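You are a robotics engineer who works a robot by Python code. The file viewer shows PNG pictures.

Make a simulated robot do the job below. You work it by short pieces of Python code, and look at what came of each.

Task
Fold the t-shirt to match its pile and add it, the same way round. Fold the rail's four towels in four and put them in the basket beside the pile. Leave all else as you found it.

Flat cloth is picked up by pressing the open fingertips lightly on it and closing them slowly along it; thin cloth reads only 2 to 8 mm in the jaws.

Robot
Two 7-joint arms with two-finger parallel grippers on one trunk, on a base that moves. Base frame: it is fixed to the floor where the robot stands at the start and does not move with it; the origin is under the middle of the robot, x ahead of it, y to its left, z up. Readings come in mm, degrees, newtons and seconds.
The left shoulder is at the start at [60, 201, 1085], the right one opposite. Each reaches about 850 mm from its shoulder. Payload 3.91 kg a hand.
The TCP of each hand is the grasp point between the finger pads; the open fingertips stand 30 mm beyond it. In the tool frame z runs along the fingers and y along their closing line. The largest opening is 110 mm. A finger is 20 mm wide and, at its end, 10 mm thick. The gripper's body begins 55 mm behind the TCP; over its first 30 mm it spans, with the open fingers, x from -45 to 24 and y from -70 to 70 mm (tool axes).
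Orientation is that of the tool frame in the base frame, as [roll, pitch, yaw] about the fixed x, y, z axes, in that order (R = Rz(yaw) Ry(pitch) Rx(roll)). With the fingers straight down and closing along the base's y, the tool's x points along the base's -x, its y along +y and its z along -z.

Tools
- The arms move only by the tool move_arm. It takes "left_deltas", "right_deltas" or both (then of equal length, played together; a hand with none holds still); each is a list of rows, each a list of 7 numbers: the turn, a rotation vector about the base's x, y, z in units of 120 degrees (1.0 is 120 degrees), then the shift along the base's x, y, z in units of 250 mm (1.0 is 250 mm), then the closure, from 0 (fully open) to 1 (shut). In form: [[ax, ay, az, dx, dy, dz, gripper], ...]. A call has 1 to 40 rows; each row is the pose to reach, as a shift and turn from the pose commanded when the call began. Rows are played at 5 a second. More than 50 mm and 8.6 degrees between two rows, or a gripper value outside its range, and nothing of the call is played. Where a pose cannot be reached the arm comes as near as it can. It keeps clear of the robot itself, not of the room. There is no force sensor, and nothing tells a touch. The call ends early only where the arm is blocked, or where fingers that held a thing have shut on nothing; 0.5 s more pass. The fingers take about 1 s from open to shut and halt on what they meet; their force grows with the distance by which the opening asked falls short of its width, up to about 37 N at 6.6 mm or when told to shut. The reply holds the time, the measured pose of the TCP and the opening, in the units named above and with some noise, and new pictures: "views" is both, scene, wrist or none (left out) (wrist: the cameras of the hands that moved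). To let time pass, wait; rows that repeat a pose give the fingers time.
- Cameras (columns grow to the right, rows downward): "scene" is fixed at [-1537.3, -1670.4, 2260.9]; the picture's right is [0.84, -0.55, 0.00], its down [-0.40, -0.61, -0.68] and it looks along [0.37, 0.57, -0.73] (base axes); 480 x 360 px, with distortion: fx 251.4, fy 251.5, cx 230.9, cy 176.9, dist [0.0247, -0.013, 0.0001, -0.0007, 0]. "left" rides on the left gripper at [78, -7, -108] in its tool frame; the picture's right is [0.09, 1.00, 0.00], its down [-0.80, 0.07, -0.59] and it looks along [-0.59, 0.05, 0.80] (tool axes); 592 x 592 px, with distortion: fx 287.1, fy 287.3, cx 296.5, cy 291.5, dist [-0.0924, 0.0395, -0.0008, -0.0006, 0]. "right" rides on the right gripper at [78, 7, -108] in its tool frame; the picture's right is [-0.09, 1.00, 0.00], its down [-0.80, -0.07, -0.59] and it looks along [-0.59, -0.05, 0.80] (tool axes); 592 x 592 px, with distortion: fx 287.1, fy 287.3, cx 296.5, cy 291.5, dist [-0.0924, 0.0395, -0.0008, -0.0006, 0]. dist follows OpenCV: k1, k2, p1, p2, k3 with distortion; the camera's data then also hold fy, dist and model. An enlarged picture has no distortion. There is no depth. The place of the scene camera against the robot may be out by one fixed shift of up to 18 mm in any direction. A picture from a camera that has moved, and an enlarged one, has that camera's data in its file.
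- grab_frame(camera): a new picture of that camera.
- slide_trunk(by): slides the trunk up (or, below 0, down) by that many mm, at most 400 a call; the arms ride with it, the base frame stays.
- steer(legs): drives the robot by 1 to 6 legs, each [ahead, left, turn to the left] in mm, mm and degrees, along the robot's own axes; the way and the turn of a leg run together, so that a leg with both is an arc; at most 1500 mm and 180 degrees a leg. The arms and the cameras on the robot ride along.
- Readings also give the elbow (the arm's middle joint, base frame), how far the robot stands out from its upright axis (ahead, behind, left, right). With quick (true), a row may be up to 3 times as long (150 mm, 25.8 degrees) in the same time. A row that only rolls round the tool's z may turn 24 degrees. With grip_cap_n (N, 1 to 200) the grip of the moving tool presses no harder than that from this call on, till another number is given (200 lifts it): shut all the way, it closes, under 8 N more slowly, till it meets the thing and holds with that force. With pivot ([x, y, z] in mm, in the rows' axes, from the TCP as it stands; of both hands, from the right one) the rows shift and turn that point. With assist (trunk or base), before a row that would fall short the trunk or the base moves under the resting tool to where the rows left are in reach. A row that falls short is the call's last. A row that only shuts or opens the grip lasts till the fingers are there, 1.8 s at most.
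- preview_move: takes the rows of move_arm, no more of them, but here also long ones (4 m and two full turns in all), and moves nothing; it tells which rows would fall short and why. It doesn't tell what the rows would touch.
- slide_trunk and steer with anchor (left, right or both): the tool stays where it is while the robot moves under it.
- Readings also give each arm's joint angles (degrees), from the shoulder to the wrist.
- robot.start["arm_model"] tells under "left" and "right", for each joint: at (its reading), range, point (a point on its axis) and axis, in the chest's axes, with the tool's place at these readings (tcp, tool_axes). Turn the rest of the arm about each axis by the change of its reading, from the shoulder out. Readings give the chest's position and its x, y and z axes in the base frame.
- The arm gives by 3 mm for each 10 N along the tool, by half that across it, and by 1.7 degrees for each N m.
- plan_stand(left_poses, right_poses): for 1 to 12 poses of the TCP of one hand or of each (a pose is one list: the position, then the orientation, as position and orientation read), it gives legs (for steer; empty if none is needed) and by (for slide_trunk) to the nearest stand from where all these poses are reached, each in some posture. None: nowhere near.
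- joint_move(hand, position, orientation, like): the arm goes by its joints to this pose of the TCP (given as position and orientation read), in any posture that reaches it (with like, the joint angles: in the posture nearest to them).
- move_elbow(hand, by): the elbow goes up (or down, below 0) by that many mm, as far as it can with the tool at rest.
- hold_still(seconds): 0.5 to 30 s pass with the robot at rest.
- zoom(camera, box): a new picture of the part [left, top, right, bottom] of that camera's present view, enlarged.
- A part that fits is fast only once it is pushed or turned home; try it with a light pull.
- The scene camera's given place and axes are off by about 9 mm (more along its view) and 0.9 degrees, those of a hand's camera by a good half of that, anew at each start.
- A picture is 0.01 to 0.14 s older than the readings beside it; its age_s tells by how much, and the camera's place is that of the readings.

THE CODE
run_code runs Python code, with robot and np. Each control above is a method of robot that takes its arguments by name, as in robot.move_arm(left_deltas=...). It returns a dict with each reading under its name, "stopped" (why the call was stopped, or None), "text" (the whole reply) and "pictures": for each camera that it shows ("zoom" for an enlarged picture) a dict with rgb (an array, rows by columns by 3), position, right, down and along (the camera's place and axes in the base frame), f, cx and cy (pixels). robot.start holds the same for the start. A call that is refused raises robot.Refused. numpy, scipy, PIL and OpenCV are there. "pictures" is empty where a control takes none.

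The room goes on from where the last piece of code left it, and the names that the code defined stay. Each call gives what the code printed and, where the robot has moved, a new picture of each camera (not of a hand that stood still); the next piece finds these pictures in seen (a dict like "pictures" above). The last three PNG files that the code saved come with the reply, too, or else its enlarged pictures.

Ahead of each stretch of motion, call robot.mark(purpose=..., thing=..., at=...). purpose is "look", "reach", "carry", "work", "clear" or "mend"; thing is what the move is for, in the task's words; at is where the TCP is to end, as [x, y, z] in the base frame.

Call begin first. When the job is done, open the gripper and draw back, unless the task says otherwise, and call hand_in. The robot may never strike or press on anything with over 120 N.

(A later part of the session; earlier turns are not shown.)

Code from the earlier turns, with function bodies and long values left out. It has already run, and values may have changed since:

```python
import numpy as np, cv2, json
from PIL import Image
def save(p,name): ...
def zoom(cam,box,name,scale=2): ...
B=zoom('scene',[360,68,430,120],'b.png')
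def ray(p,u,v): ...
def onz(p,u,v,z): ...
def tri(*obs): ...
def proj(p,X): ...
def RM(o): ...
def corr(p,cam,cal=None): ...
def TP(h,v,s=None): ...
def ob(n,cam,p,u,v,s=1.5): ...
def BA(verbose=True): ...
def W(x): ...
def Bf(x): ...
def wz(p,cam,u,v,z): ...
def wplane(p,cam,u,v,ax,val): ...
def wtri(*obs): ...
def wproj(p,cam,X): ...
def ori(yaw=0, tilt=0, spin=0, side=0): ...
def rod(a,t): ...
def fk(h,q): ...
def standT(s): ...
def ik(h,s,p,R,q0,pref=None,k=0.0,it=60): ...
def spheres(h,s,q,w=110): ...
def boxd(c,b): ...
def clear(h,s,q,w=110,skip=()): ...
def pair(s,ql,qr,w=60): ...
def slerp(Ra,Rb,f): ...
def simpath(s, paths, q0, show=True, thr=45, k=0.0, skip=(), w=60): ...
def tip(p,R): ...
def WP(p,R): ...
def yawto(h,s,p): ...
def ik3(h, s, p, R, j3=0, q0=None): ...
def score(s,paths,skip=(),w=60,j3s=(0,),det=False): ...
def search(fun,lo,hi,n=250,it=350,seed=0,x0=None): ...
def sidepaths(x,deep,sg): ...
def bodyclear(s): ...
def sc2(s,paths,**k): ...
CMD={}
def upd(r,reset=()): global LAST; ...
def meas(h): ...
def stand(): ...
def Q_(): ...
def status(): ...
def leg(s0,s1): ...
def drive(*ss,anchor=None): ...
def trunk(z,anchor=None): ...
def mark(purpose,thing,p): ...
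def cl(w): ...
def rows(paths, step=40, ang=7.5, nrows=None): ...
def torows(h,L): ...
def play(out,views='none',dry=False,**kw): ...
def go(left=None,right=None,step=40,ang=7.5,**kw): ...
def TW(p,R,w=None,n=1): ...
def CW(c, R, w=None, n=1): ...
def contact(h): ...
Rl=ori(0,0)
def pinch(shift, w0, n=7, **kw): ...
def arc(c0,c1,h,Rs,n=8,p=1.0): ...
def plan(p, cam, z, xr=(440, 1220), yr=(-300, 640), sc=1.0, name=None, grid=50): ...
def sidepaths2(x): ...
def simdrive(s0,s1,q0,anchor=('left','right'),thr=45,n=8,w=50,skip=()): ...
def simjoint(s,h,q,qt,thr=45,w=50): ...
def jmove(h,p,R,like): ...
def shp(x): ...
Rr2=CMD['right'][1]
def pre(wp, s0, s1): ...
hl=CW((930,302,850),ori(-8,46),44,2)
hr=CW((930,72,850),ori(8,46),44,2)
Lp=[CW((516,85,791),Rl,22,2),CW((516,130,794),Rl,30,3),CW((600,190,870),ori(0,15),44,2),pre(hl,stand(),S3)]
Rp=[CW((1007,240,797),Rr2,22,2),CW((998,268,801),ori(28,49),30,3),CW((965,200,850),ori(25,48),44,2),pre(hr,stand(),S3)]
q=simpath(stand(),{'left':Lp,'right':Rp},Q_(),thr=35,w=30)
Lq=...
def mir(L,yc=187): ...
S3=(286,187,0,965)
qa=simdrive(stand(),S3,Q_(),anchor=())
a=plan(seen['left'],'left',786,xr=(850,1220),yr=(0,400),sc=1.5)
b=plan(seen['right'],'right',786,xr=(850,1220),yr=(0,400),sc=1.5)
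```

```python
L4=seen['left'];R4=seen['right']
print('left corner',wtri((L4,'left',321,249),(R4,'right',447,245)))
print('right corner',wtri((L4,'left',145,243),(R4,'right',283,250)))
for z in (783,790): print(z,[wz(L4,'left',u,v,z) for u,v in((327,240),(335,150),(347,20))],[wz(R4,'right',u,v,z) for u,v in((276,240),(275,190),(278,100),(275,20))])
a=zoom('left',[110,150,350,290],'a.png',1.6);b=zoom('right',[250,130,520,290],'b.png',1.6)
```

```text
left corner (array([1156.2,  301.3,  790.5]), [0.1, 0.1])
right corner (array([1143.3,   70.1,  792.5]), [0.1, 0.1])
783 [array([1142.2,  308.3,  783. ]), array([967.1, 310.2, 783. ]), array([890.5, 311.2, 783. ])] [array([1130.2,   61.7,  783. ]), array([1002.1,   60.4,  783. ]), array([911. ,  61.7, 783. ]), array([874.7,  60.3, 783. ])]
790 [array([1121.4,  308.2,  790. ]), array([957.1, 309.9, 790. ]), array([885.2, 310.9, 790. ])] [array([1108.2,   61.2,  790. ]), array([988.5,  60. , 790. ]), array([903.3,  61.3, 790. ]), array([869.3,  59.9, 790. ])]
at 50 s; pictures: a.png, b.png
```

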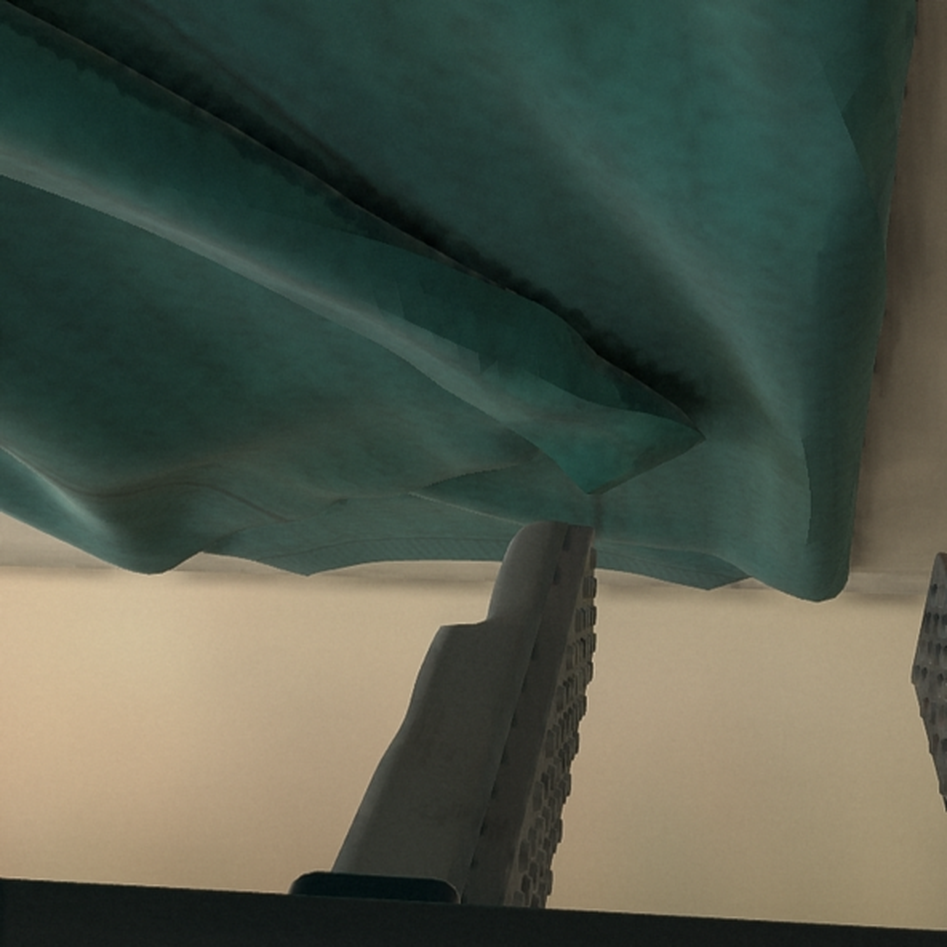

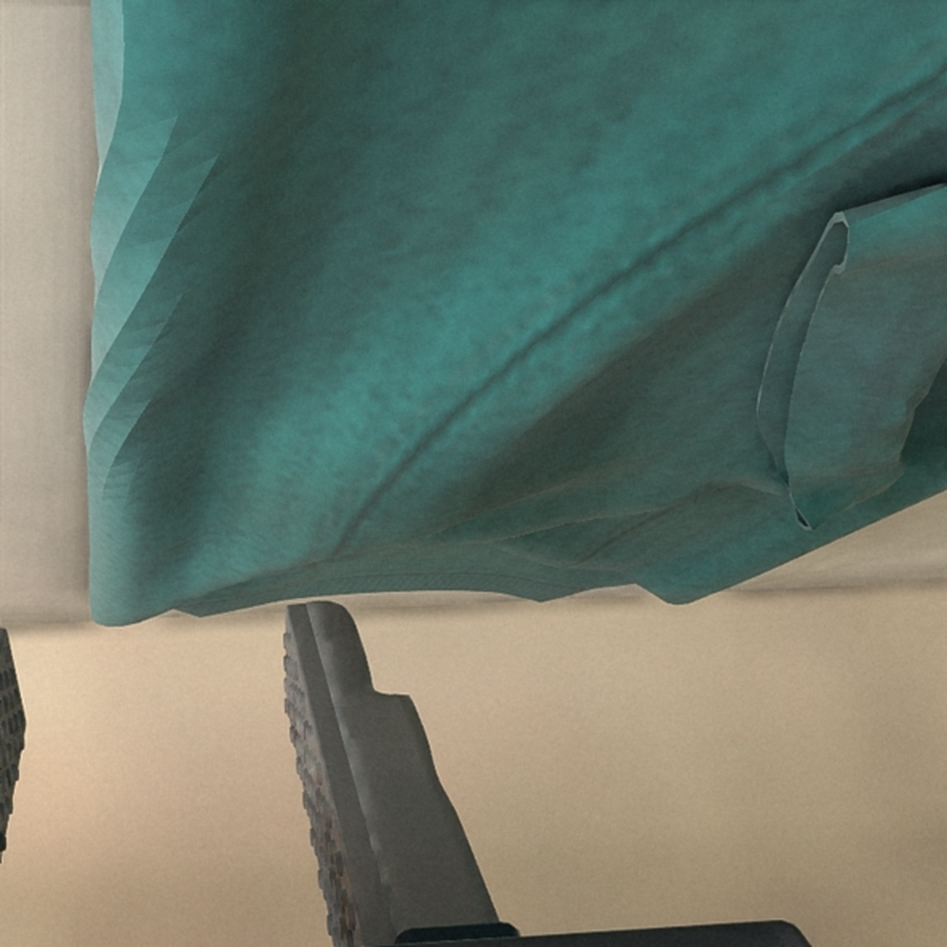

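```python
Rl=ori(-8,46);Rr=ori(8,46)
Lp=[CW((1060,297,825),Rl,56),CW((1118,297,805),Rl,56),CW((1121,297,781),Rl,56,3)]
Rp=[CW((1060,73,825),Rr,56),CW((1116,73,805),Rr,56),CW((1119,73,781),Rr,56,3)]
q=simpath(stand(),{'left':Lp,'right':Rp},Q_(),thr=35,w=56)
mark('reach','t-shirt shoulders',Rp[-1][0])
r=go(Lp,Rp);status();print(contact('left'),contact('right'))
```

```text
0 l [1046  299  853] q [-11  60  -6  61 -36  17  24] el [ 634  395 1141]  {'shelf': (27, 'fore')} 
0 r [1046   71  853] q [ -1  61  13  62 -64  24  39] el [ 640  -66 1123]  {'shelf': (30, 'fore')} 
1 l [1104  299  833] q [ -5  73   3  37 -34  28  13] el [ 668  393 1066]  {'shelf': (27, 'fore')} 
1 r [1102   71  833] q [  1  74  22  39 -59  32  22] el [ 670  -51 1051]  {'shelf': (31, 'fore')} 
2 l [1107  299  809] q [ -5  76   3  36 -34  26  13] el [ 673  391 1049]  {'table': (22, 'cam')} 
2 r [1105   71  809] q [  1  77  22  37 -59  30  22] el [ 674  -47 1035]  {'table': (22, 'cam')} 
t 52.4 stand [286.8 186.5   0.  964.6]
  left tcp [1107.   299.2  811.6] tip [1128.4  296.2  790.8] d [0.5 0.2 2.6] ang 0.2 w 56.2 q [ -5  75   2  37 -32  25  13] el [ 671.  390. 1057.] {'table': (27, 'cam')}
  right tcp [1104.6   70.8  810.7] tip [1126.    73.9  789.9] d [ 0.1 -0.2  1.7] ang 0.3 w 56.6 q [  1  76  20  38 -58  29  22] el [ 673.  -49. 1042.] {'table': (27, 'cam')}
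[1121.5  297.1  783.6] [1119.1   72.9  782.7]
at 52 s; pictures: scene, right, left
```

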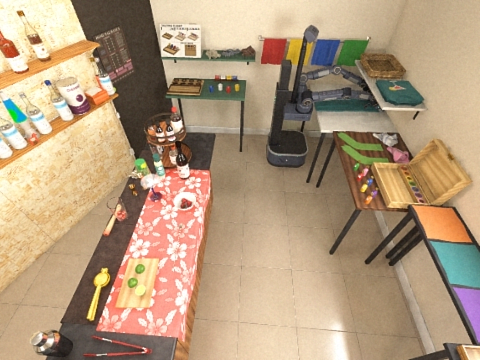

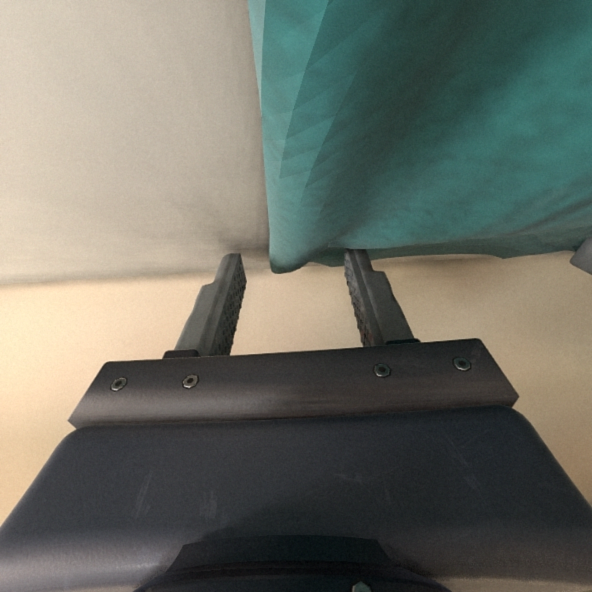

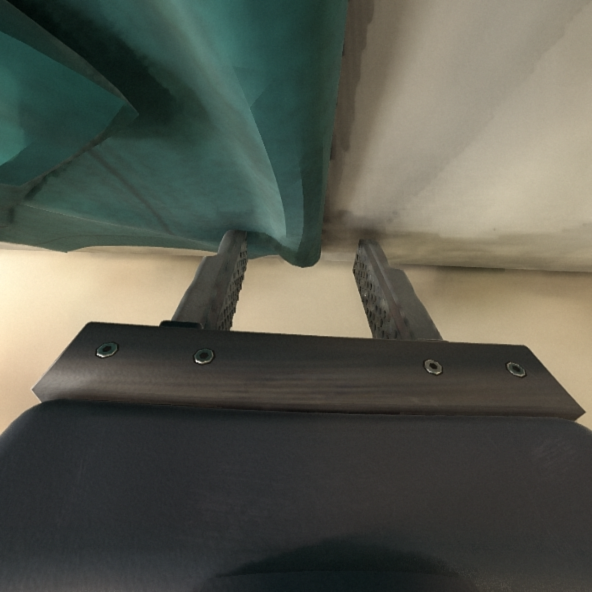

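```python
mark('work','t-shirt shoulders',CMD['right'][0]+[0,-8,0])
r=pinch({'left':[0,8,0],'right':[0,-8,0]},56,n=8);status();print(contact('left'),contact('right'))
A1=zoom('scene',[300,70,400,145],'a.png')
```

```text
t 57.4 stand [286.8 186.5   0.  964.5]
  left tcp [1107.3  304.6  811.6] tip [1128.8  301.5  790.9] d [ 0.8 -1.8  2.6] ang 0.4 w 4.4 q [ -4  75   2  38 -32  25  12] el [ 672.  394. 1057.] {'table': (27, 'cam')}
  right tcp [1104.4   65.8  811.1] tip [1125.9   69.   790.4] d [-0.1  2.3  2.1] ang 0.5 w 3.7 q [  1  75  20  39 -58  28  22] el [ 672.  -51. 1043.] {'table': (27, 'cam')}
[1121.9  302.4  783.7] [1119.1   68.   783.2]
at 57 s; pictures: scene, right, left, a.png
```

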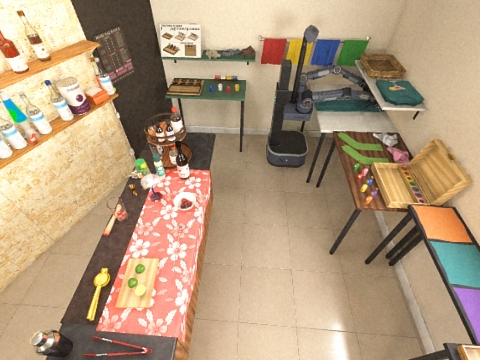

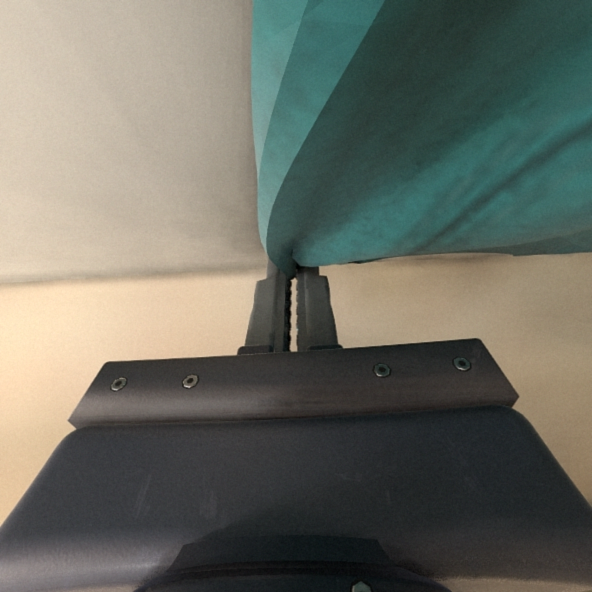

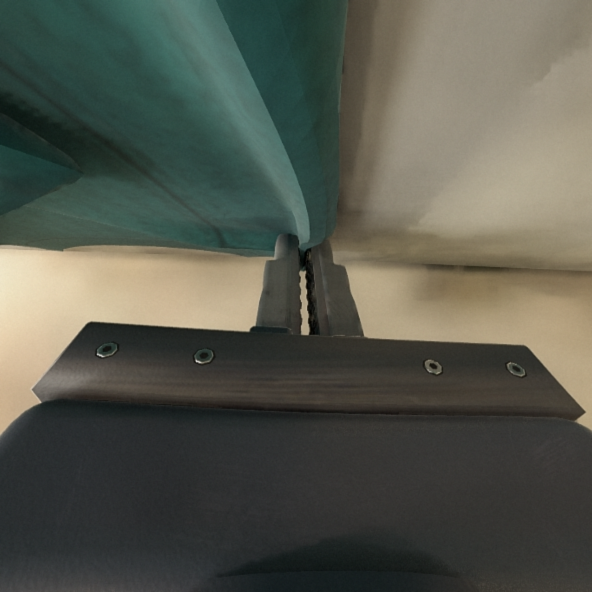

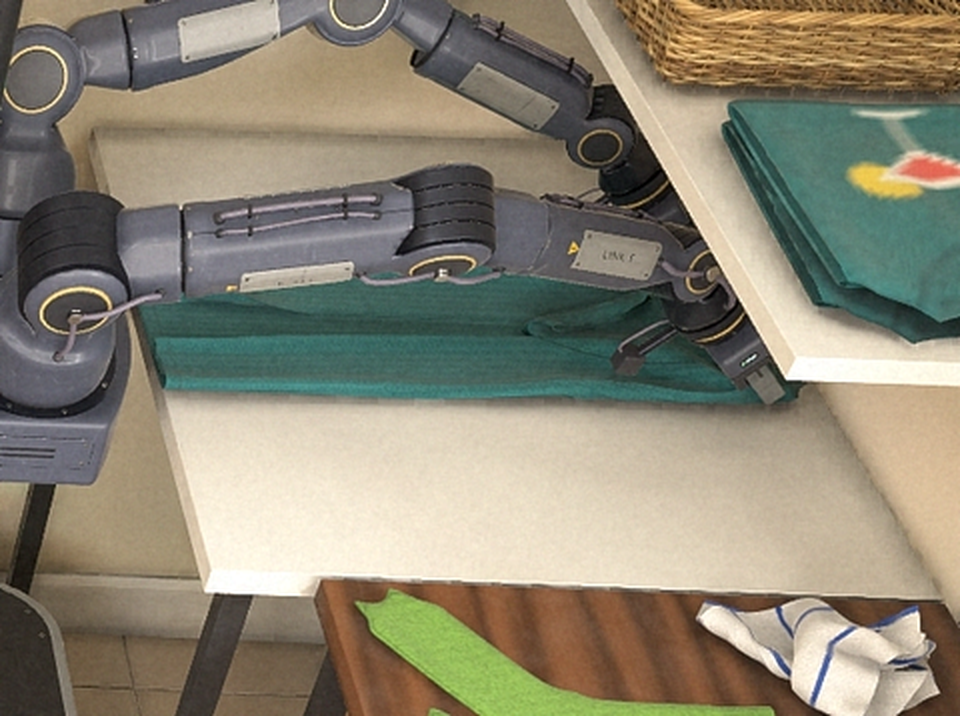

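```python
def sym(L,yc=185):
    return L,mir(L,yc)
def TT(p,R,w=None,n=1): return CW(p,R,w,n)
y=304
LA=[CW((1105,y,825),ori(-8,53),None,2),CW((1060,y,890),ori(-8,65),None,2),CW((990,y,940),ori(-8,74),None,2),CW((920,y,960),ori(-8,76),None,2)]
q=simpath(stand(),dict(zip(('left','right'),sym(LA))),Q_(),thr=45,w=5)
S4=(58,187,0,965)
q=simdrive(stand(),S4,q,anchor=())
LC=[CW((620,y,900),ori(-8,72),None,2),CW((565,y,840),ori(-8,68),None,2),CW((535,y,800),ori(-8,65),None,2)]
q=simpath(S4,dict(zip(('left','right'),sym(LC))),q,thr=45,w=5)
go(*sym(LA),dry=True);
```

```text
0 l [1087  306  851] q [ -9  66  -7  53 -34  12  21] el [ 651  392 1109]  {'table': (30, 'cam'), 'shelf': (38, 'fore')} 
0 r [1087   64  851] q [ -1  66   9  53 -64  17  38] el [ 654  -54 1097]  {'table': (30, 'cam'), 'shelf': (42, 'fore')} 
1 l [1037  307  912] q [-27  57 -34  76 -26 -13  32] el [ 600  332 1180]  {'shelf': (33, 'fore')} 
1 r [1037   63  912] q [-34  64 -51  76 -44 -19  63] el [ 596   94 1165]  {'shelf': (34, 'fore')} 
2 l [964 308 958] q [-42  51 -48  97 -14 -30  26] el [ 542  297 1225]  {'shelf': (44, 'fore')} 
2 r [964  62 958] q [-50  62 -66  97 -24 -35  51] el [ 538  145 1193]  {} (31, 'upper', 'upper')
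3 l [894 308 977] q [-52  44 -55 113  -9 -37  21] el [ 489  297 1257]  {} 
3 r [894  62 977] q [-61  58 -72 113 -20 -42  47] el [ 485  157 1220]  {} (20, 'upper', 'upper')
drive l [-52  44 -55 113  -9 -37  21] tcp [665. 308. 977.] el [ 260.  297. 1257.] {}
drive r [-61  58 -72 113 -20 -42  47] tcp [665.  63. 977.] el [ 256.  158. 1221.] {}
  pair (20, 'upper', 'upper') body (23, 'green', '', 0) err 0.0
0 l [595 308 919] q [-55  47 -54 127  -5 -47  19] el [ 256  278 1252]  {} 
0 r [595  62 919] q [-64  62 -71 127 -14 -51  44] el [ 245  183 1208]  {} (-18, 'upper', 'upper')
1 l [541 307 861] q [-54  54 -50 136  -1 -58  21] el [ 278  251 1228]  {} 
1 r [541  63 861] q [-64  68 -65 136  -8 -60  43] el [ 256  208 1179]  {} (-55, 'upper', 'upper')
2 l [512 307 822] q [-52  60 -46 140   2 -64  22] el [ 299  231 1202]  {} 
2 r [512  63 822] q [-62  74 -59 140  -3 -65  43] el [ 269  224 1151]  {} (-87, 'upper', 'upper')
9 rows: every row is in reach
at 57 s; pictures: scene
```

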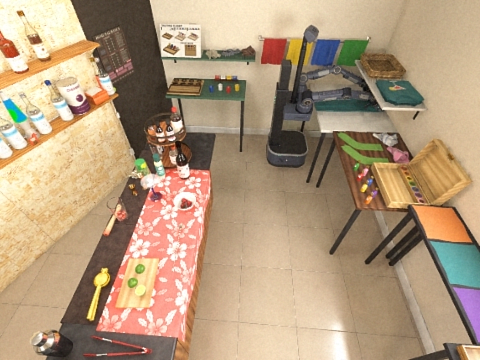

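```python
def hf(yl,yr):
    PA=[(1105,825,53,.5),(1060,890,65,1),(990,940,74,1),(920,960,76,1)];PC=[(620,900,72,1),(565,840,68,1),(540,802,65,1)]
    f=lambda P:({'left':[CW((x,304,z),ori(-8+(8-yl)*k,t),None,2) for x,z,t,k in P],'right':[CW((x,66,z),ori(8+(yr-8)*k,t),None,2) for x,z,t,k in P]})
    return f(PA),f(PC)
for yl,yr in ((16,21),(19,25)):
    PA,PC=hf(yl,yr)
    q=simpath(stand(),PA,Q_(),thr=45,w=5);q=simdrive(stand(),S4,q,anchor=());q=simpath(S4,PC,q,thr=45,w=5)
```

```text
0 l [1087  308  851] q [ -4  66   1  52 -34  13  12] el [ 653  415 1103]  {'table': (30, 'cam'), 'shelf': (40, 'fore')} 
0 r [1088   62  851] q [  5  67  21  52 -60  18  21] el [ 655  -86 1080]  {'table': (30, 'cam')} 
1 l [1038  310  912] q [ -9  52  -9  75 -33 -10  16] el [ 608  418 1175]  {'shelf': (34, 'fore')} 
1 r [1039   58  912] q [ -1  52   1  74 -59  -8  32] el [ 611  -80 1164]  {'shelf': (36, 'fore')} 
2 l [965 311 958] q [-20  41 -21  96 -21 -28  10] el [ 554  403 1231]  {'shelf': (40, 'fore')} 
2 r [966  57 958] q [-15  40 -18  95 -36 -29  18] el [ 556  -51 1227]  {'shelf': (38, 'fore')} 
3 l [894 311 977] q [-27  32 -25 112 -16 -35   4] el [ 504  412 1262]  {} 
3 r [895  56 977] q [-20  31 -21 111 -29 -35  10] el [ 506  -58 1259]  {} 
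drive l [-27  32 -25 112 -16 -35   4] tcp [666. 312. 977.] el [ 275.  412. 1263.] {}
drive r [-20  31 -21 111 -29 -35  10] tcp [666.  57. 977.] el [ 277.  -58. 1260.] {}
  pair (145, 'body', 'body') body (23, 'green', '', 0) err 0.0
0 l [596 311 919] q [-28  33 -27 127 -12 -46  -1] el [ 277  405 1262]  {} 
0 r [596  57 919] q [-22  31 -24 126 -24 -45   3] el [ 278  -52 1260]  {} 
1 l [542 311 861] q [-27  39 -27 136 -10 -58  -2] el [ 308  386 1244]  {} 
1 r [543  57 861] q [-21  37 -25 135 -21 -56  -1] el [ 308  -38 1243]  {} 
2 l [518 310 824] q [-25  46 -26 139  -9 -64  -2] el [ 335  372 1222]  {} 
2 r [519  58 824] q [-19  44 -25 138 -19 -62  -3] el [ 337  -26 1222]  {} 
0 l [1088  308  851] q [ -2  66   4  52 -34  13   9] el [ 653  424 1100]  {'table': (30, 'cam'), 'shelf': (41, 'fore')} 
0 r [1088   61  851] q [  7  68  25  51 -58  19  15] el [ 656  -94 1073]  {'table': (30, 'cam')} 
1 l [1038  311  912] q [ -2  52   2  74 -36  -7   9] el [ 611  452 1164]  {'shelf': (35, 'fore'), 'towels': (26, 'upper')} 
1 r [1039   56  912] q [ 14  55  26  72 -61   1  15] el [ 613 -144 1126]  {'shelf': (40, 'fore')} 
2 l [965 312 958] q [-10  39  -9  96 -25 -26   4] el [ 557  442 1223]  {'shelf': (40, 'fore'), 'towels': (30, 'upper')} 
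2 r [966  55 958] q [  1  39   3  94 -42 -23  11] el [ 558 -109 1210]  {'shelf': (40, 'fore')} 
3 l [895 313 977] q [-15  30 -12 111 -20 -33  -1] el [ 507  449 1255]  {'towels': (29, 'upper'), 'rail': (39, 'upper')} 
3 r [896  55 977] q [ -2  29  -1 110 -35 -31   5] el [ 508 -111 1245]  {} 
drive l [-15  30 -12 111 -20 -33  -1] tcp [666. 313. 977.] el [ 278.  449. 1256.] {'rail': (39, 'upper'), 'towels': (29, 'upper')}
drive r [ -2  29  -1 110 -35 -31   5] tcp [667.  55. 977.] el [ 279. -111. 1245.] {}
  pair (159, 'body', 'body') body (23, 'green', '', 0) err 0.0
0 l [596 312 919] q [-16  30 -15 126 -15 -44  -6] el [ 279  445 1256]  {'rail': (39, 'upper'), 'towels': (29, 'upper')} 
0 r [597  55 919] q [ -3  29  -5 124 -29 -40  -4] el [ 277 -108 1247]  {} 
1 l [542 312 861] q [-15  36 -16 135 -14 -55  -9] el [ 310  433 1239]  {'towels': (35, 'upper')} 
1 r [543  56 861] q [ -2  34  -8 134 -25 -51 -10] el [ 305 -103 1232]  {} 
2 l [518 311 824] q [-14  43 -16 138 -13 -62 -10] el [ 338  423 1218]  {} 
2 r [519  56 824] q [ -2  40  -9 137 -24 -56 -13] el [ 332  -98 1213]  {}
at 57 s; pictures: none, as the robot has not moved
```

```python
PA,PC=hf(16,22)
mark('work','t-shirt half fold',PC['right'][-1][0])
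r=go(PA['left'],PA['right'],step=30);status()
A1=zoom('scene',[300,70,400,145],'a.png')
```

```text
t 60.1 stand [286.8 186.5   0.  963.8]
  left tcp [894.3 310.8 976.9] tip [922.2 302.7 969.5] d [-0.1 -0.5 -0.1] ang 0.4 w 4.1 q [-27  31 -26 112 -16 -35   4] el [ 501.  413. 1263.] {}
  right tcp [895.2  56.2 976.7] tip [922.2  67.  969.4] d [-0.1  0.2 -0.3] ang 0.2 w 3.7 q [-17  29 -17 111 -30 -34   8] el [ 504.  -72. 1257.] {}
at 60 s; pictures: scene, right, left, a.png
```

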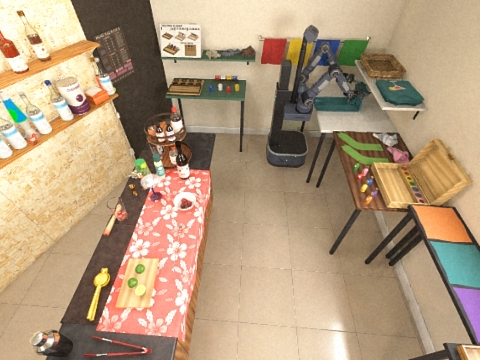

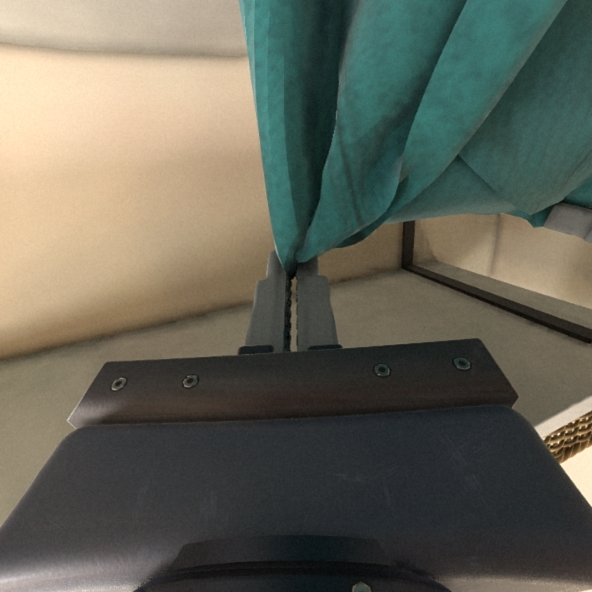

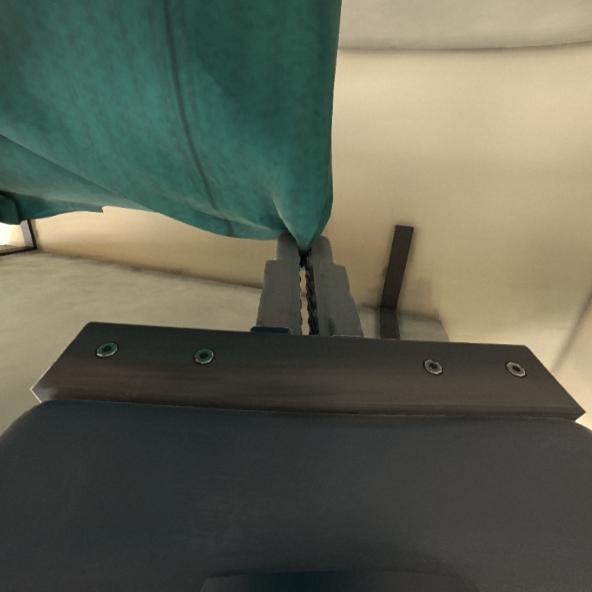

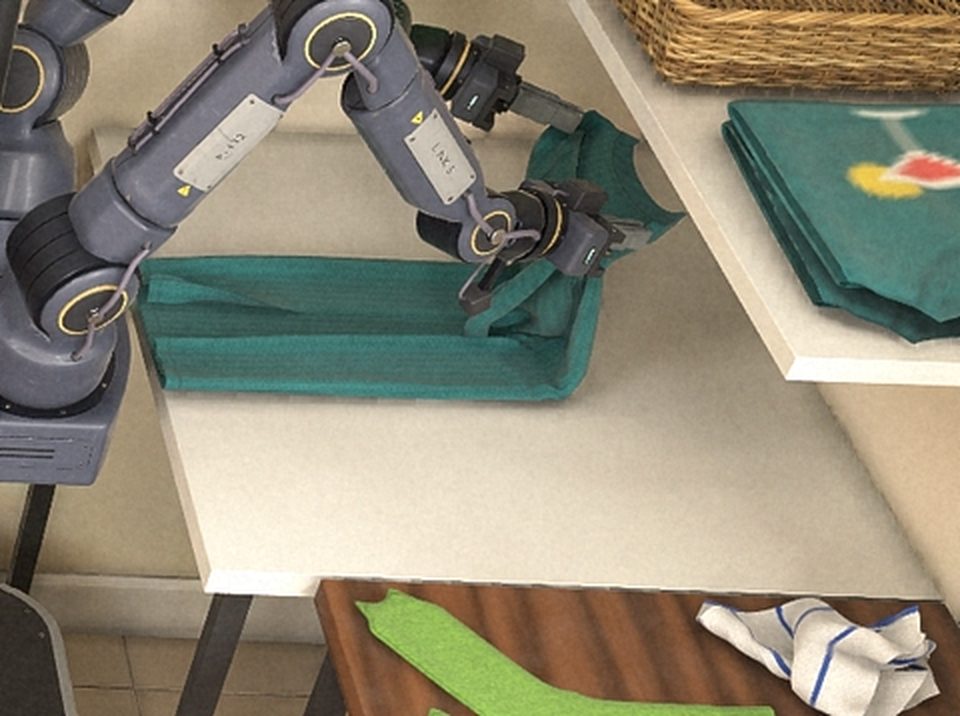

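```python
r=drive(S4);status()
q=simpath(stand(),PC,Q_(),thr=30,w=5)
r=go(PC['left'][:2],PC['right'][:2],step=30);status()
A1=zoom('scene',[300,70,400,145],'a.png')
```

```text
t 63.0 stand [ 60.2 186.5   0.1 963.8]
  left tcp [668.2 311.8 977.1] tip [696.1 303.6 969.7] d [0. 0. 0.] ang 0.0 w 4.1 q [-27  31 -26 112 -17 -35   4] el [ 275.  413. 1263.] {}
  right tcp [669.   56.9 976.8] tip [696.   67.7 969.5] d [0. 0. 0.] ang 0.0 w 3.7 q [-17  29 -17 111 -30 -34   8] el [ 278.  -72. 1257.] {}
0 l [596 311 919] q [-29  32 -27 127 -12 -46   0] el [ 277  404 1262]  {} 
0 r [596  56 919] q [-18  30 -20 126 -25 -44   1] el [ 278  -67 1258]  {} 
1 l [542 311 861] q [-28  39 -27 136 -10 -58  -2] el [ 308  386 1244]  {} 
1 r [543  57 861] q [-17  36 -21 135 -22 -55  -4] el [ 309  -55 1241]  {} 
2 l [518 310 824] q [-26  46 -26 139  -9 -64  -2] el [ 336  371 1222]  {} 
2 r [519  57 824] q [-15  42 -21 138 -20 -61  -6] el [ 337  -44 1221]  {} 
t 65.1 stand [ 60.2 186.5   0.1 963.8]
  left tcp [542.  311.  860.1] tip [568.8 303.3 849. ] d [ 0.1  0.4 -0.4] ang 0.3 w 4.1 q [-26  39 -26 137 -10 -59  -2] el [ 310.  390. 1244.] {}
  right tcp [542.5  57.4 860.4] tip [568.4  67.9 849.3] d [-0.1  0.5 -0.1] ang 0.3 w 3.7 q [-16  36 -20 136 -22 -56  -4] el [ 308.  -58. 1241.] {}
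at 65 s; pictures: scene, right, left, a.png
```

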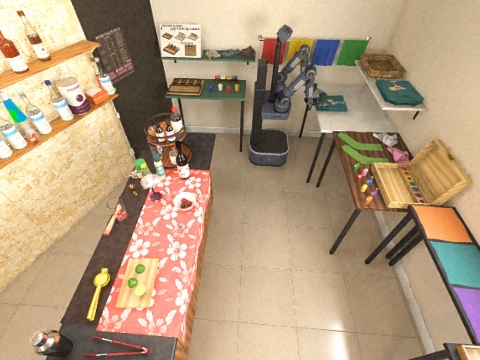

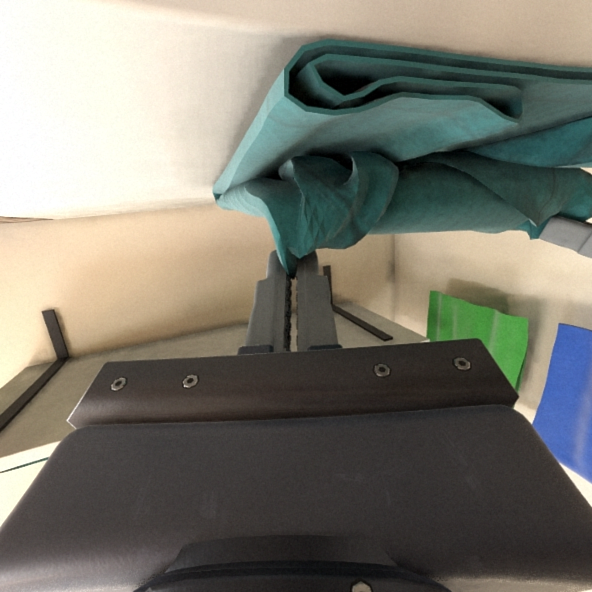

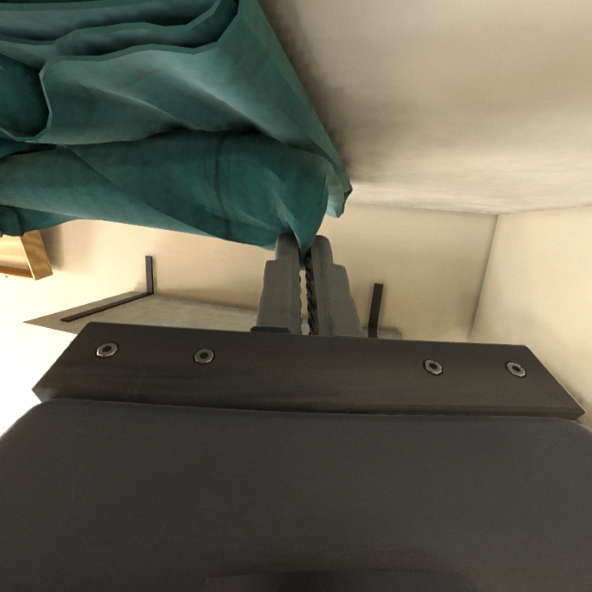

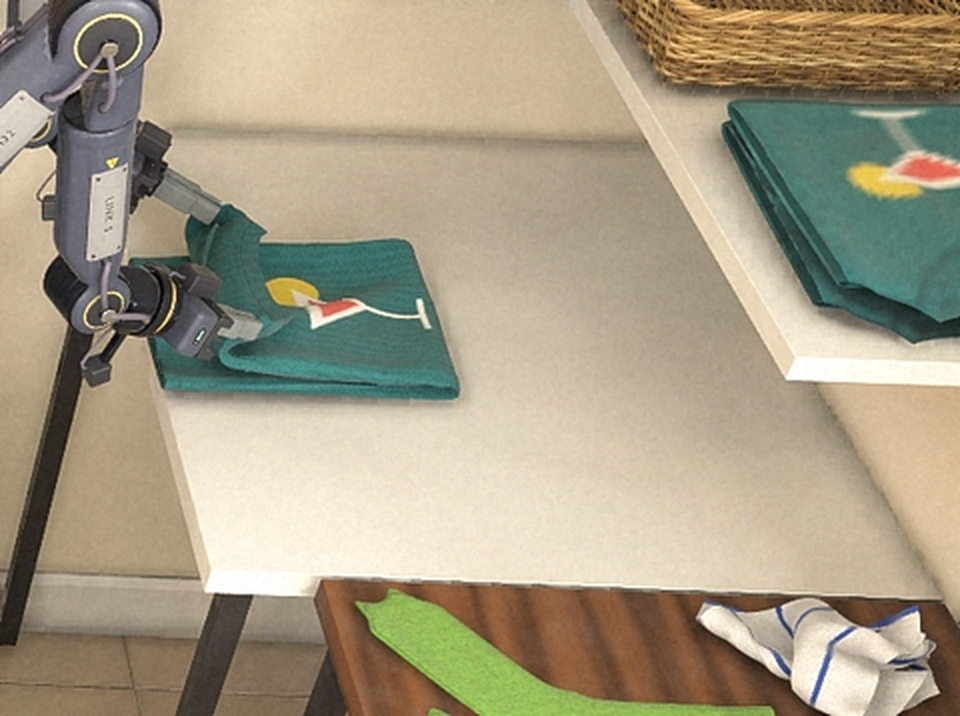

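```python
print('fold',wz(A1,'scene',458,392,790),wz(A1,'scene',410,241,800),'foot',wz(A1,'scene',425,314,800),'pile foot',wz(B,'scene',458,189,1162))
for t,X,z in ((78,505,815),(82,500,825),(75,495,812)):
    P={'left':[CW((535,304,835),ori(-16,(68+t)/2)),CW((X,304,z),ori(-16,t))],'right':[CW((535,66,835),ori(22,(68+t)/2)),CW((X,66,z),ori(22,t))]}
    q=simpath(stand(),P,Q_(),thr=45,w=5)
a=zoom('scene',[312,85,362,122],'a.png')
```

```text
fold [797.2  52.3 790. ] [806.2 344.  800. ] foot [789.3 188.9 800. ] pile foot [1041.4  -51.7 1162. ]
0 l [510 311 853] q [-25  44 -25 142  -9 -74  -3] el [ 333  379 1225]  {} 
0 r [511  56 853] q [-13  41 -20 141 -22 -71  -7] el [ 333  -56 1223]  {} 
1 l [479 312 831] q [-20  57 -23 146  -9 -96  -4] el [ 386  360 1169]  {'self': (37, 'wrist')} 
1 r [480  56 831] q [ -8  52 -19 145 -24 -92 -12] el [ 385  -51 1170]  {'self': (42, 'wrist')} 
0 l [510 311 852] q [-24  47 -25 143 -10 -79  -3] el [ 343  376 1216]  {} 
0 r [511  56 852] q [-12  42 -20 141 -23 -75  -8] el [ 342  -55 1215]  {} 
1 l [473 312 839] q [ -19   60  -22  147   -9 -104   -4] el [ 395  358 1157]  {'self': (28, 'wrist')} 
1 r [474  55 839] q [ -6  55 -19 146 -26 -99 -13] el [ 393  -53 1159]  {'self': (33, 'wrist')} 
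0 l [511 311 854] q [-25  43 -25 142  -9 -71  -3] el [ 326  381 1231]  {} 
0 r [512  57 854] q [-14  39 -20 141 -22 -68  -7] el [ 326  -56 1229]  {} 
1 l [470 311 829] q [-21  56 -23 148  -8 -93  -4] el [ 378  359 1178]  {'self': (29, 'wrist')} 
1 r [471  56 829] q [ -9  51 -20 147 -23 -89 -12] el [ 378  -49 1179]  {'self': (38, 'wrist')}
at 66 s; pictures: a.png
```

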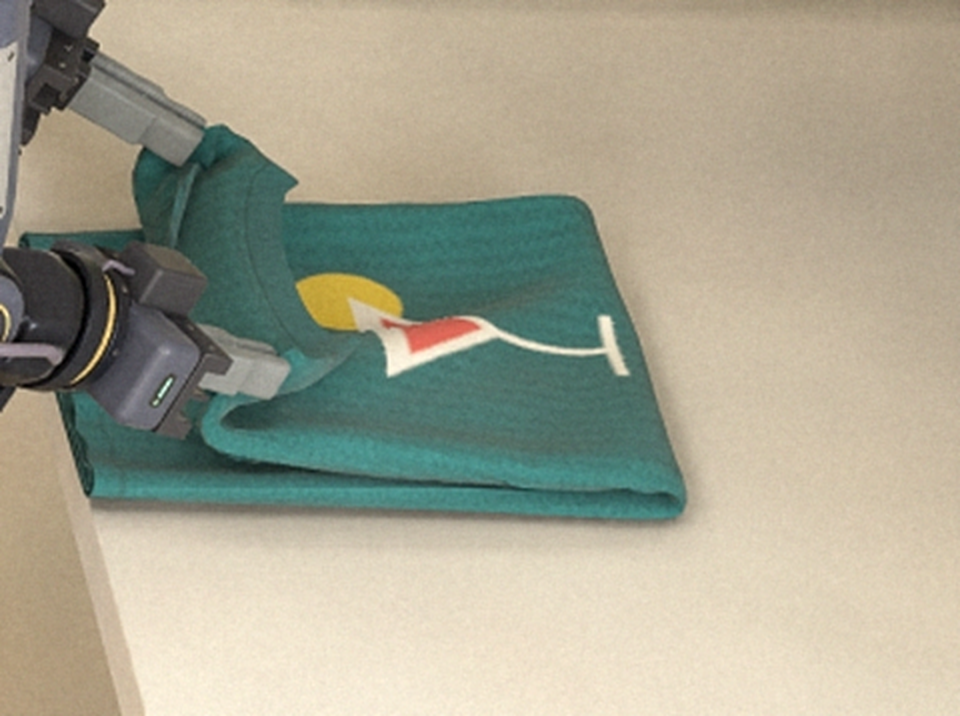

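```python
P={'left':[CW((528,304,842),ori(-16,86),None,3)],'right':[CW((528,66,842),ori(22,86),None,3)]}
P2={'left':[CW((528,304,842),ori(-16,86),18,2),CW((500,322,850),ori(-16,82),24,2),CW((495,385,900),ori(-16,62),40,3)],'right':[CW((528,66,842),ori(22,86),18,2),CW((500,48,850),ori(22,82),24,2),CW((495,-15,900),ori(22,62),40,3)]}
q=simpath(stand(),{h:P[h]+P2[h] for h in P},Q_(),thr=45,w=20)
r=go(P['left'],P['right']);status()
a=zoom('scene',[312,85,362,122],'a.png')
```

```text
0 l [500 312 854] q [ -19   57  -23  143  -10 -101   -4] el [ 386  366 1169]  {} 
0 r [501  55 854] q [ -7  52 -19 142 -26 -96 -11] el [ 384  -56 1170]  {} 
1 l [500 312 854] q [ -19   57  -23  143  -10 -101   -4] el [ 386  366 1169]  {} 
1 r [501  55 854] q [ -7  52 -19 142 -26 -96 -11] el [ 384  -56 1170]  {} 
2 l [473 330 864] q [-19  52 -27 149 -15 -99  -4] el [ 369  380 1191]  {'self': (27, 'wrist')} 
2 r [474  37 864] q [ -6  46 -23 148 -31 -93 -11] el [ 361  -70 1194]  {'self': (39, 'wrist')} 
3 l [474 391 923] q [-31   5 -42 145 -31 -31  -1] el [ 145  488 1286]  {'self': (31, 'wrist'), 'rail': (0, 'upper'), 'towels': (-10, 'upper')} 
3 r [475 -23 923] q [-15   4 -32 143 -52 -31  11] el [ 144 -124 1283]  {'self': (44, 'wrist')} 
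t 68.2 stand [ 60.2 186.5   0.1 964.1]
  left tcp [499.8 312.1 854.7] tip [528.5 303.8 852.7] d [-0.1  0.1  0.6] ang 0.2 w 4.1 q [ -20   57  -24  143  -10 -102   -3] el [ 388.  360. 1169.] {'self': (43, 'wrist')}
  right tcp [501.1  55.9 854.4] tip [528.9  67.  852.4] d [0.2 0.9 0.3] ang 0.2 w 3.7 q [ -8  52 -19 142 -26 -97 -11] el [ 385.  -53. 1170.] {}
at 68 s; pictures: scene, right, left, a.png
```

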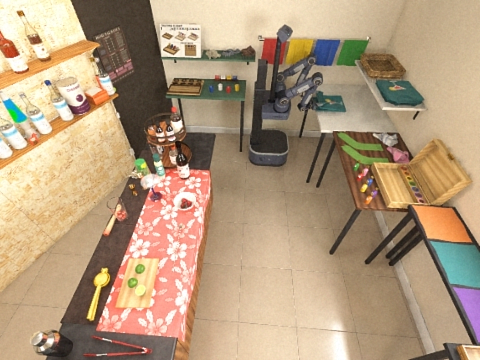

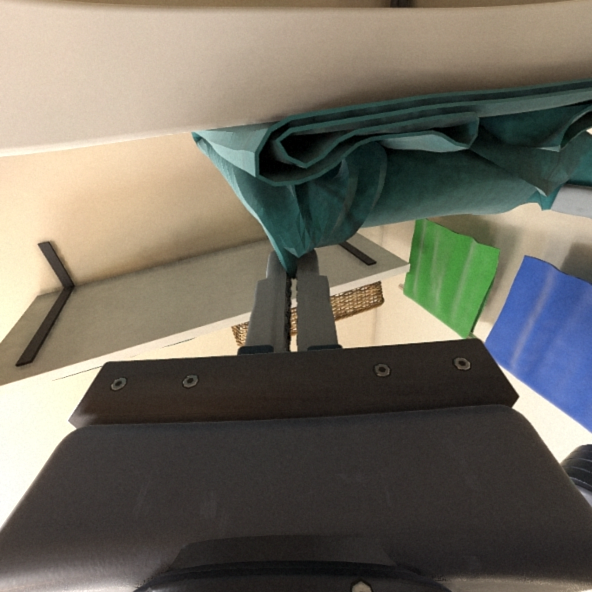

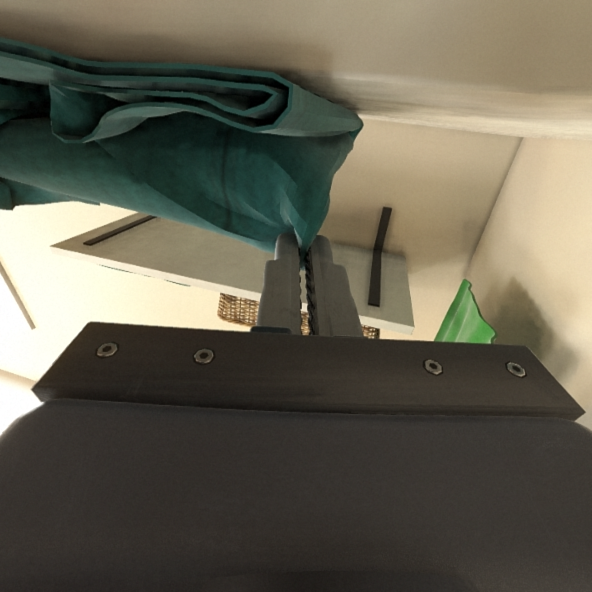

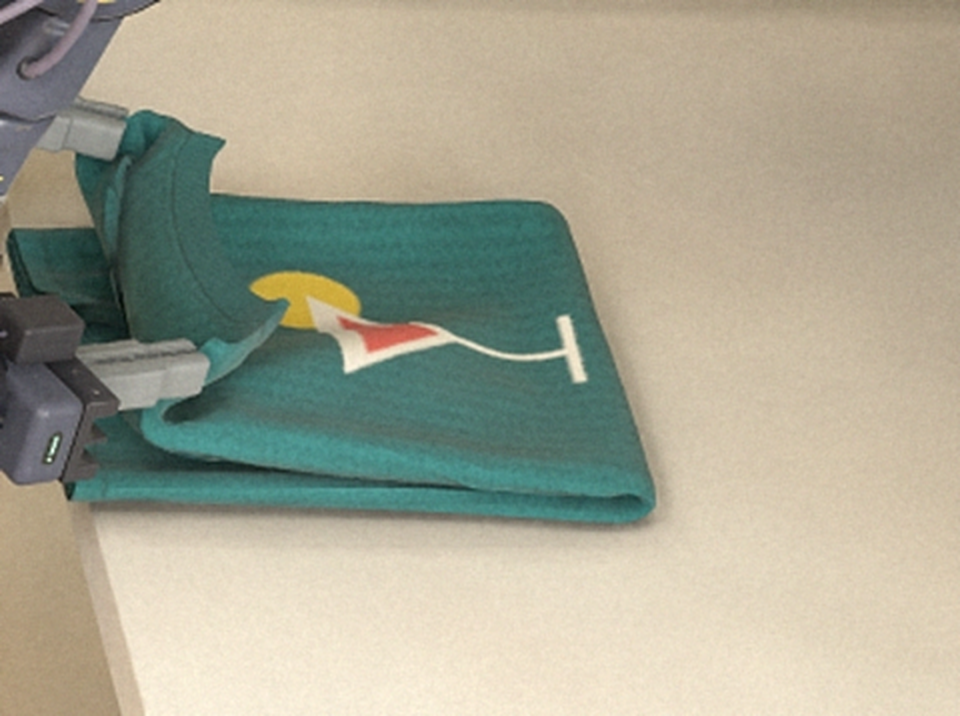

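```python
print('hem R',wz(a,'scene',73,498,783),'fold R',wz(a,'scene',656,508,790),'hem L',wz(a,'scene',8,232,795))
print('table edge by scene',wz(a,'scene',125,600,780))
print('hem R tri',wtri((a,'scene',72,497),(seen['right'],'right',262,128)))
print('hem L tri',wtri((a,'scene',10,232),(seen['left'],'left',280,130)))
```

```text
hem R [481.4  47.9 783. ] fold R [782.5  46.9 790. ] hem L [478.4 296.7 795. ]
table edge by scene [495.9 -41.1 780. ]
hem R tri (array([481. ,  46.9, 782.4]), [1.5, 1.5])
hem L tri (array([481.4, 303.9, 792.8]), [1.7, 1.7])
at 68 s; pictures: none, as the robot has not moved
```

```python
P2={'left':[CW((528,304,842),ori(-16,86),18,2),CW((503,312,842),ori(-14,84),18,2),CW((505,365,846),ori(-6,84),18,2)],'right':[CW((528,66,842),ori(22,86),18,2),CW((503,58,842),ori(20,84),18,2),CW((505,5,846),ori(12,84),18,2)]}
q=simpath(stand(),P2,Q_(),thr=45,w=20)
mark('clear','t-shirt half fold',P2['right'][-1][0])
r=go(P2['left'],P2['right']);status()
a=zoom('scene',[305,85,360,126],'a.png')
```

```text
0 l [500 312 854] q [ -20   57  -24  143  -10 -101   -3] el [ 386  362 1169]  {'self': (43, 'wrist')} 
0 r [501  55 854] q [ -7  52 -19 142 -26 -97 -10] el [ 385  -52 1170]  {} 
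1 l [475 319 855] q [ -20   57  -23  148   -7 -104   -4] el [ 386  361 1169]  {'self': (28, 'wrist')} 
1 r [476  48 855] q [  -7   52  -19  147  -25 -100  -12] el [ 384  -54 1170]  {'self': (37, 'wrist')} 
2 l [476 368 859] q [ -15   55  -25  149   -6 -105   -2] el [ 385  387 1172]  {'self': (25, 'wrist')} 
2 r [477  -1 859] q [  -3   50  -22  148  -24 -101  -10] el [ 377  -78 1174]  {'self': (34, 'wrist')} 
t 71.0 stand [ 60.2 186.5   0.1 964.1]
  left tcp [476.  368.3 860.3] tip [505.6 365.  857.1] d [-0.4  0.2  1.2] ang 0.3 w 18.5 q [ -15   54  -26  150   -7 -105   -2] el [ 386.  389. 1173.] {'self': (22, 'wrist')}
  right tcp [477.   -0.8 859.4] tip [506.1   5.4 856.2] d [0.1 0.2 0.3] ang 0.3 w 18.1 q [  -2   49  -22  148  -24 -100  -11] el [ 374.  -81. 1176.] {'self': (33, 'wrist')}
at 71 s; pictures: scene, right, left, a.png
```

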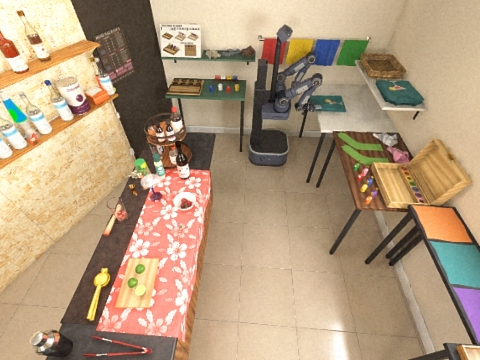

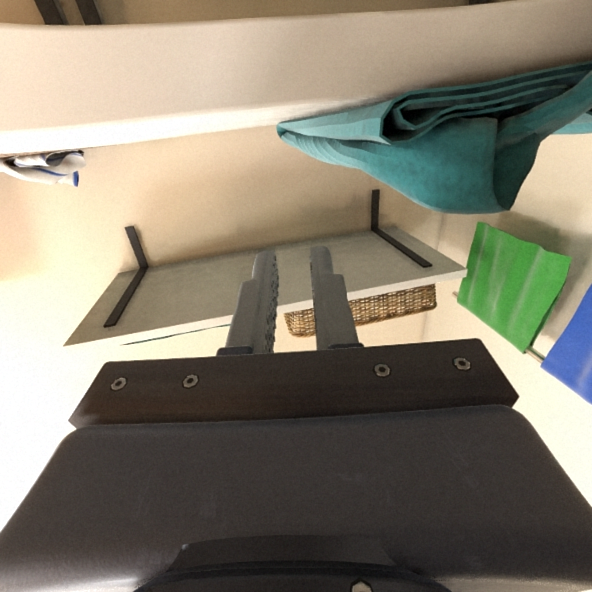

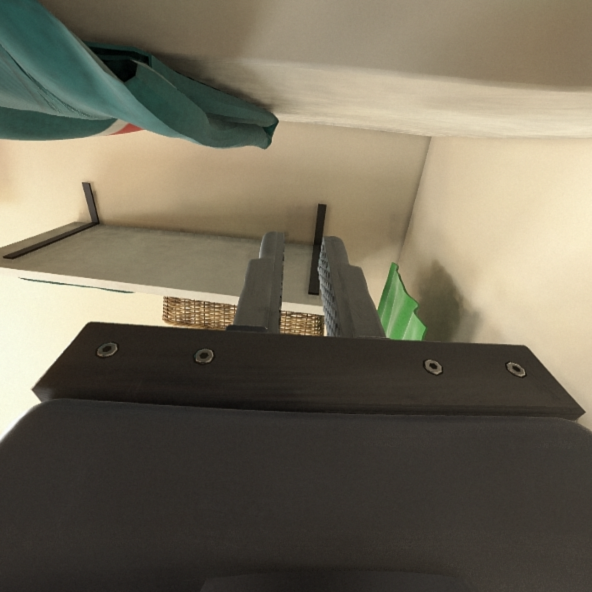

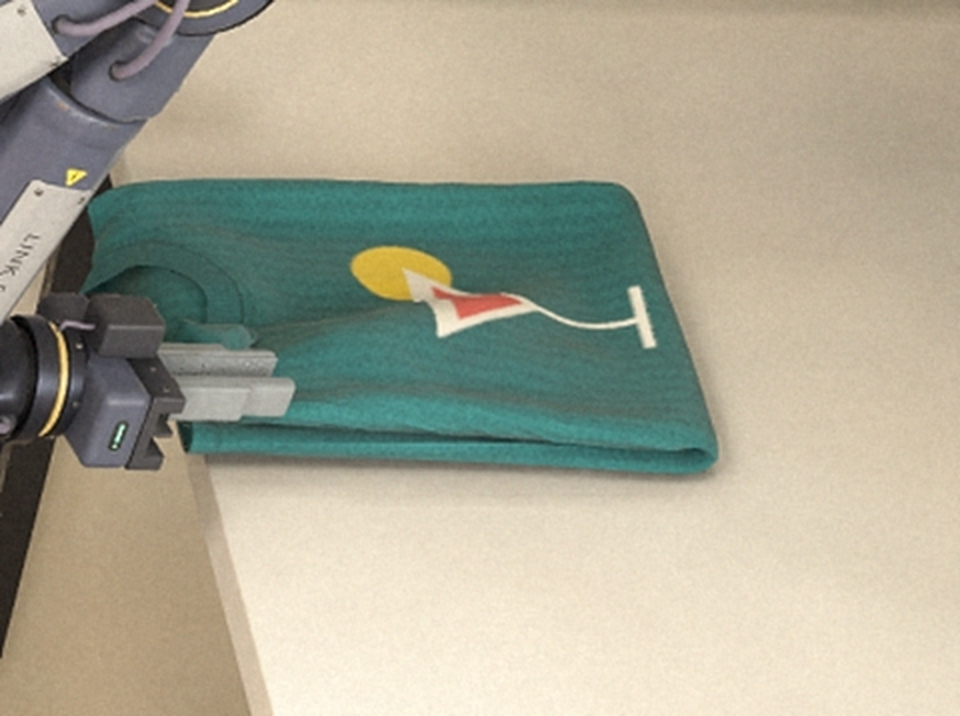

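```python
b=zoom('right',[340,40,592,240],'b.png',1.6);c=zoom('left',[0,0,300,200],'c.png',1.6);d=zoom('scene',[308,93,340,117],'d.png')
```

```text
at 73 s; pictures: b.png, c.png, d.png
```

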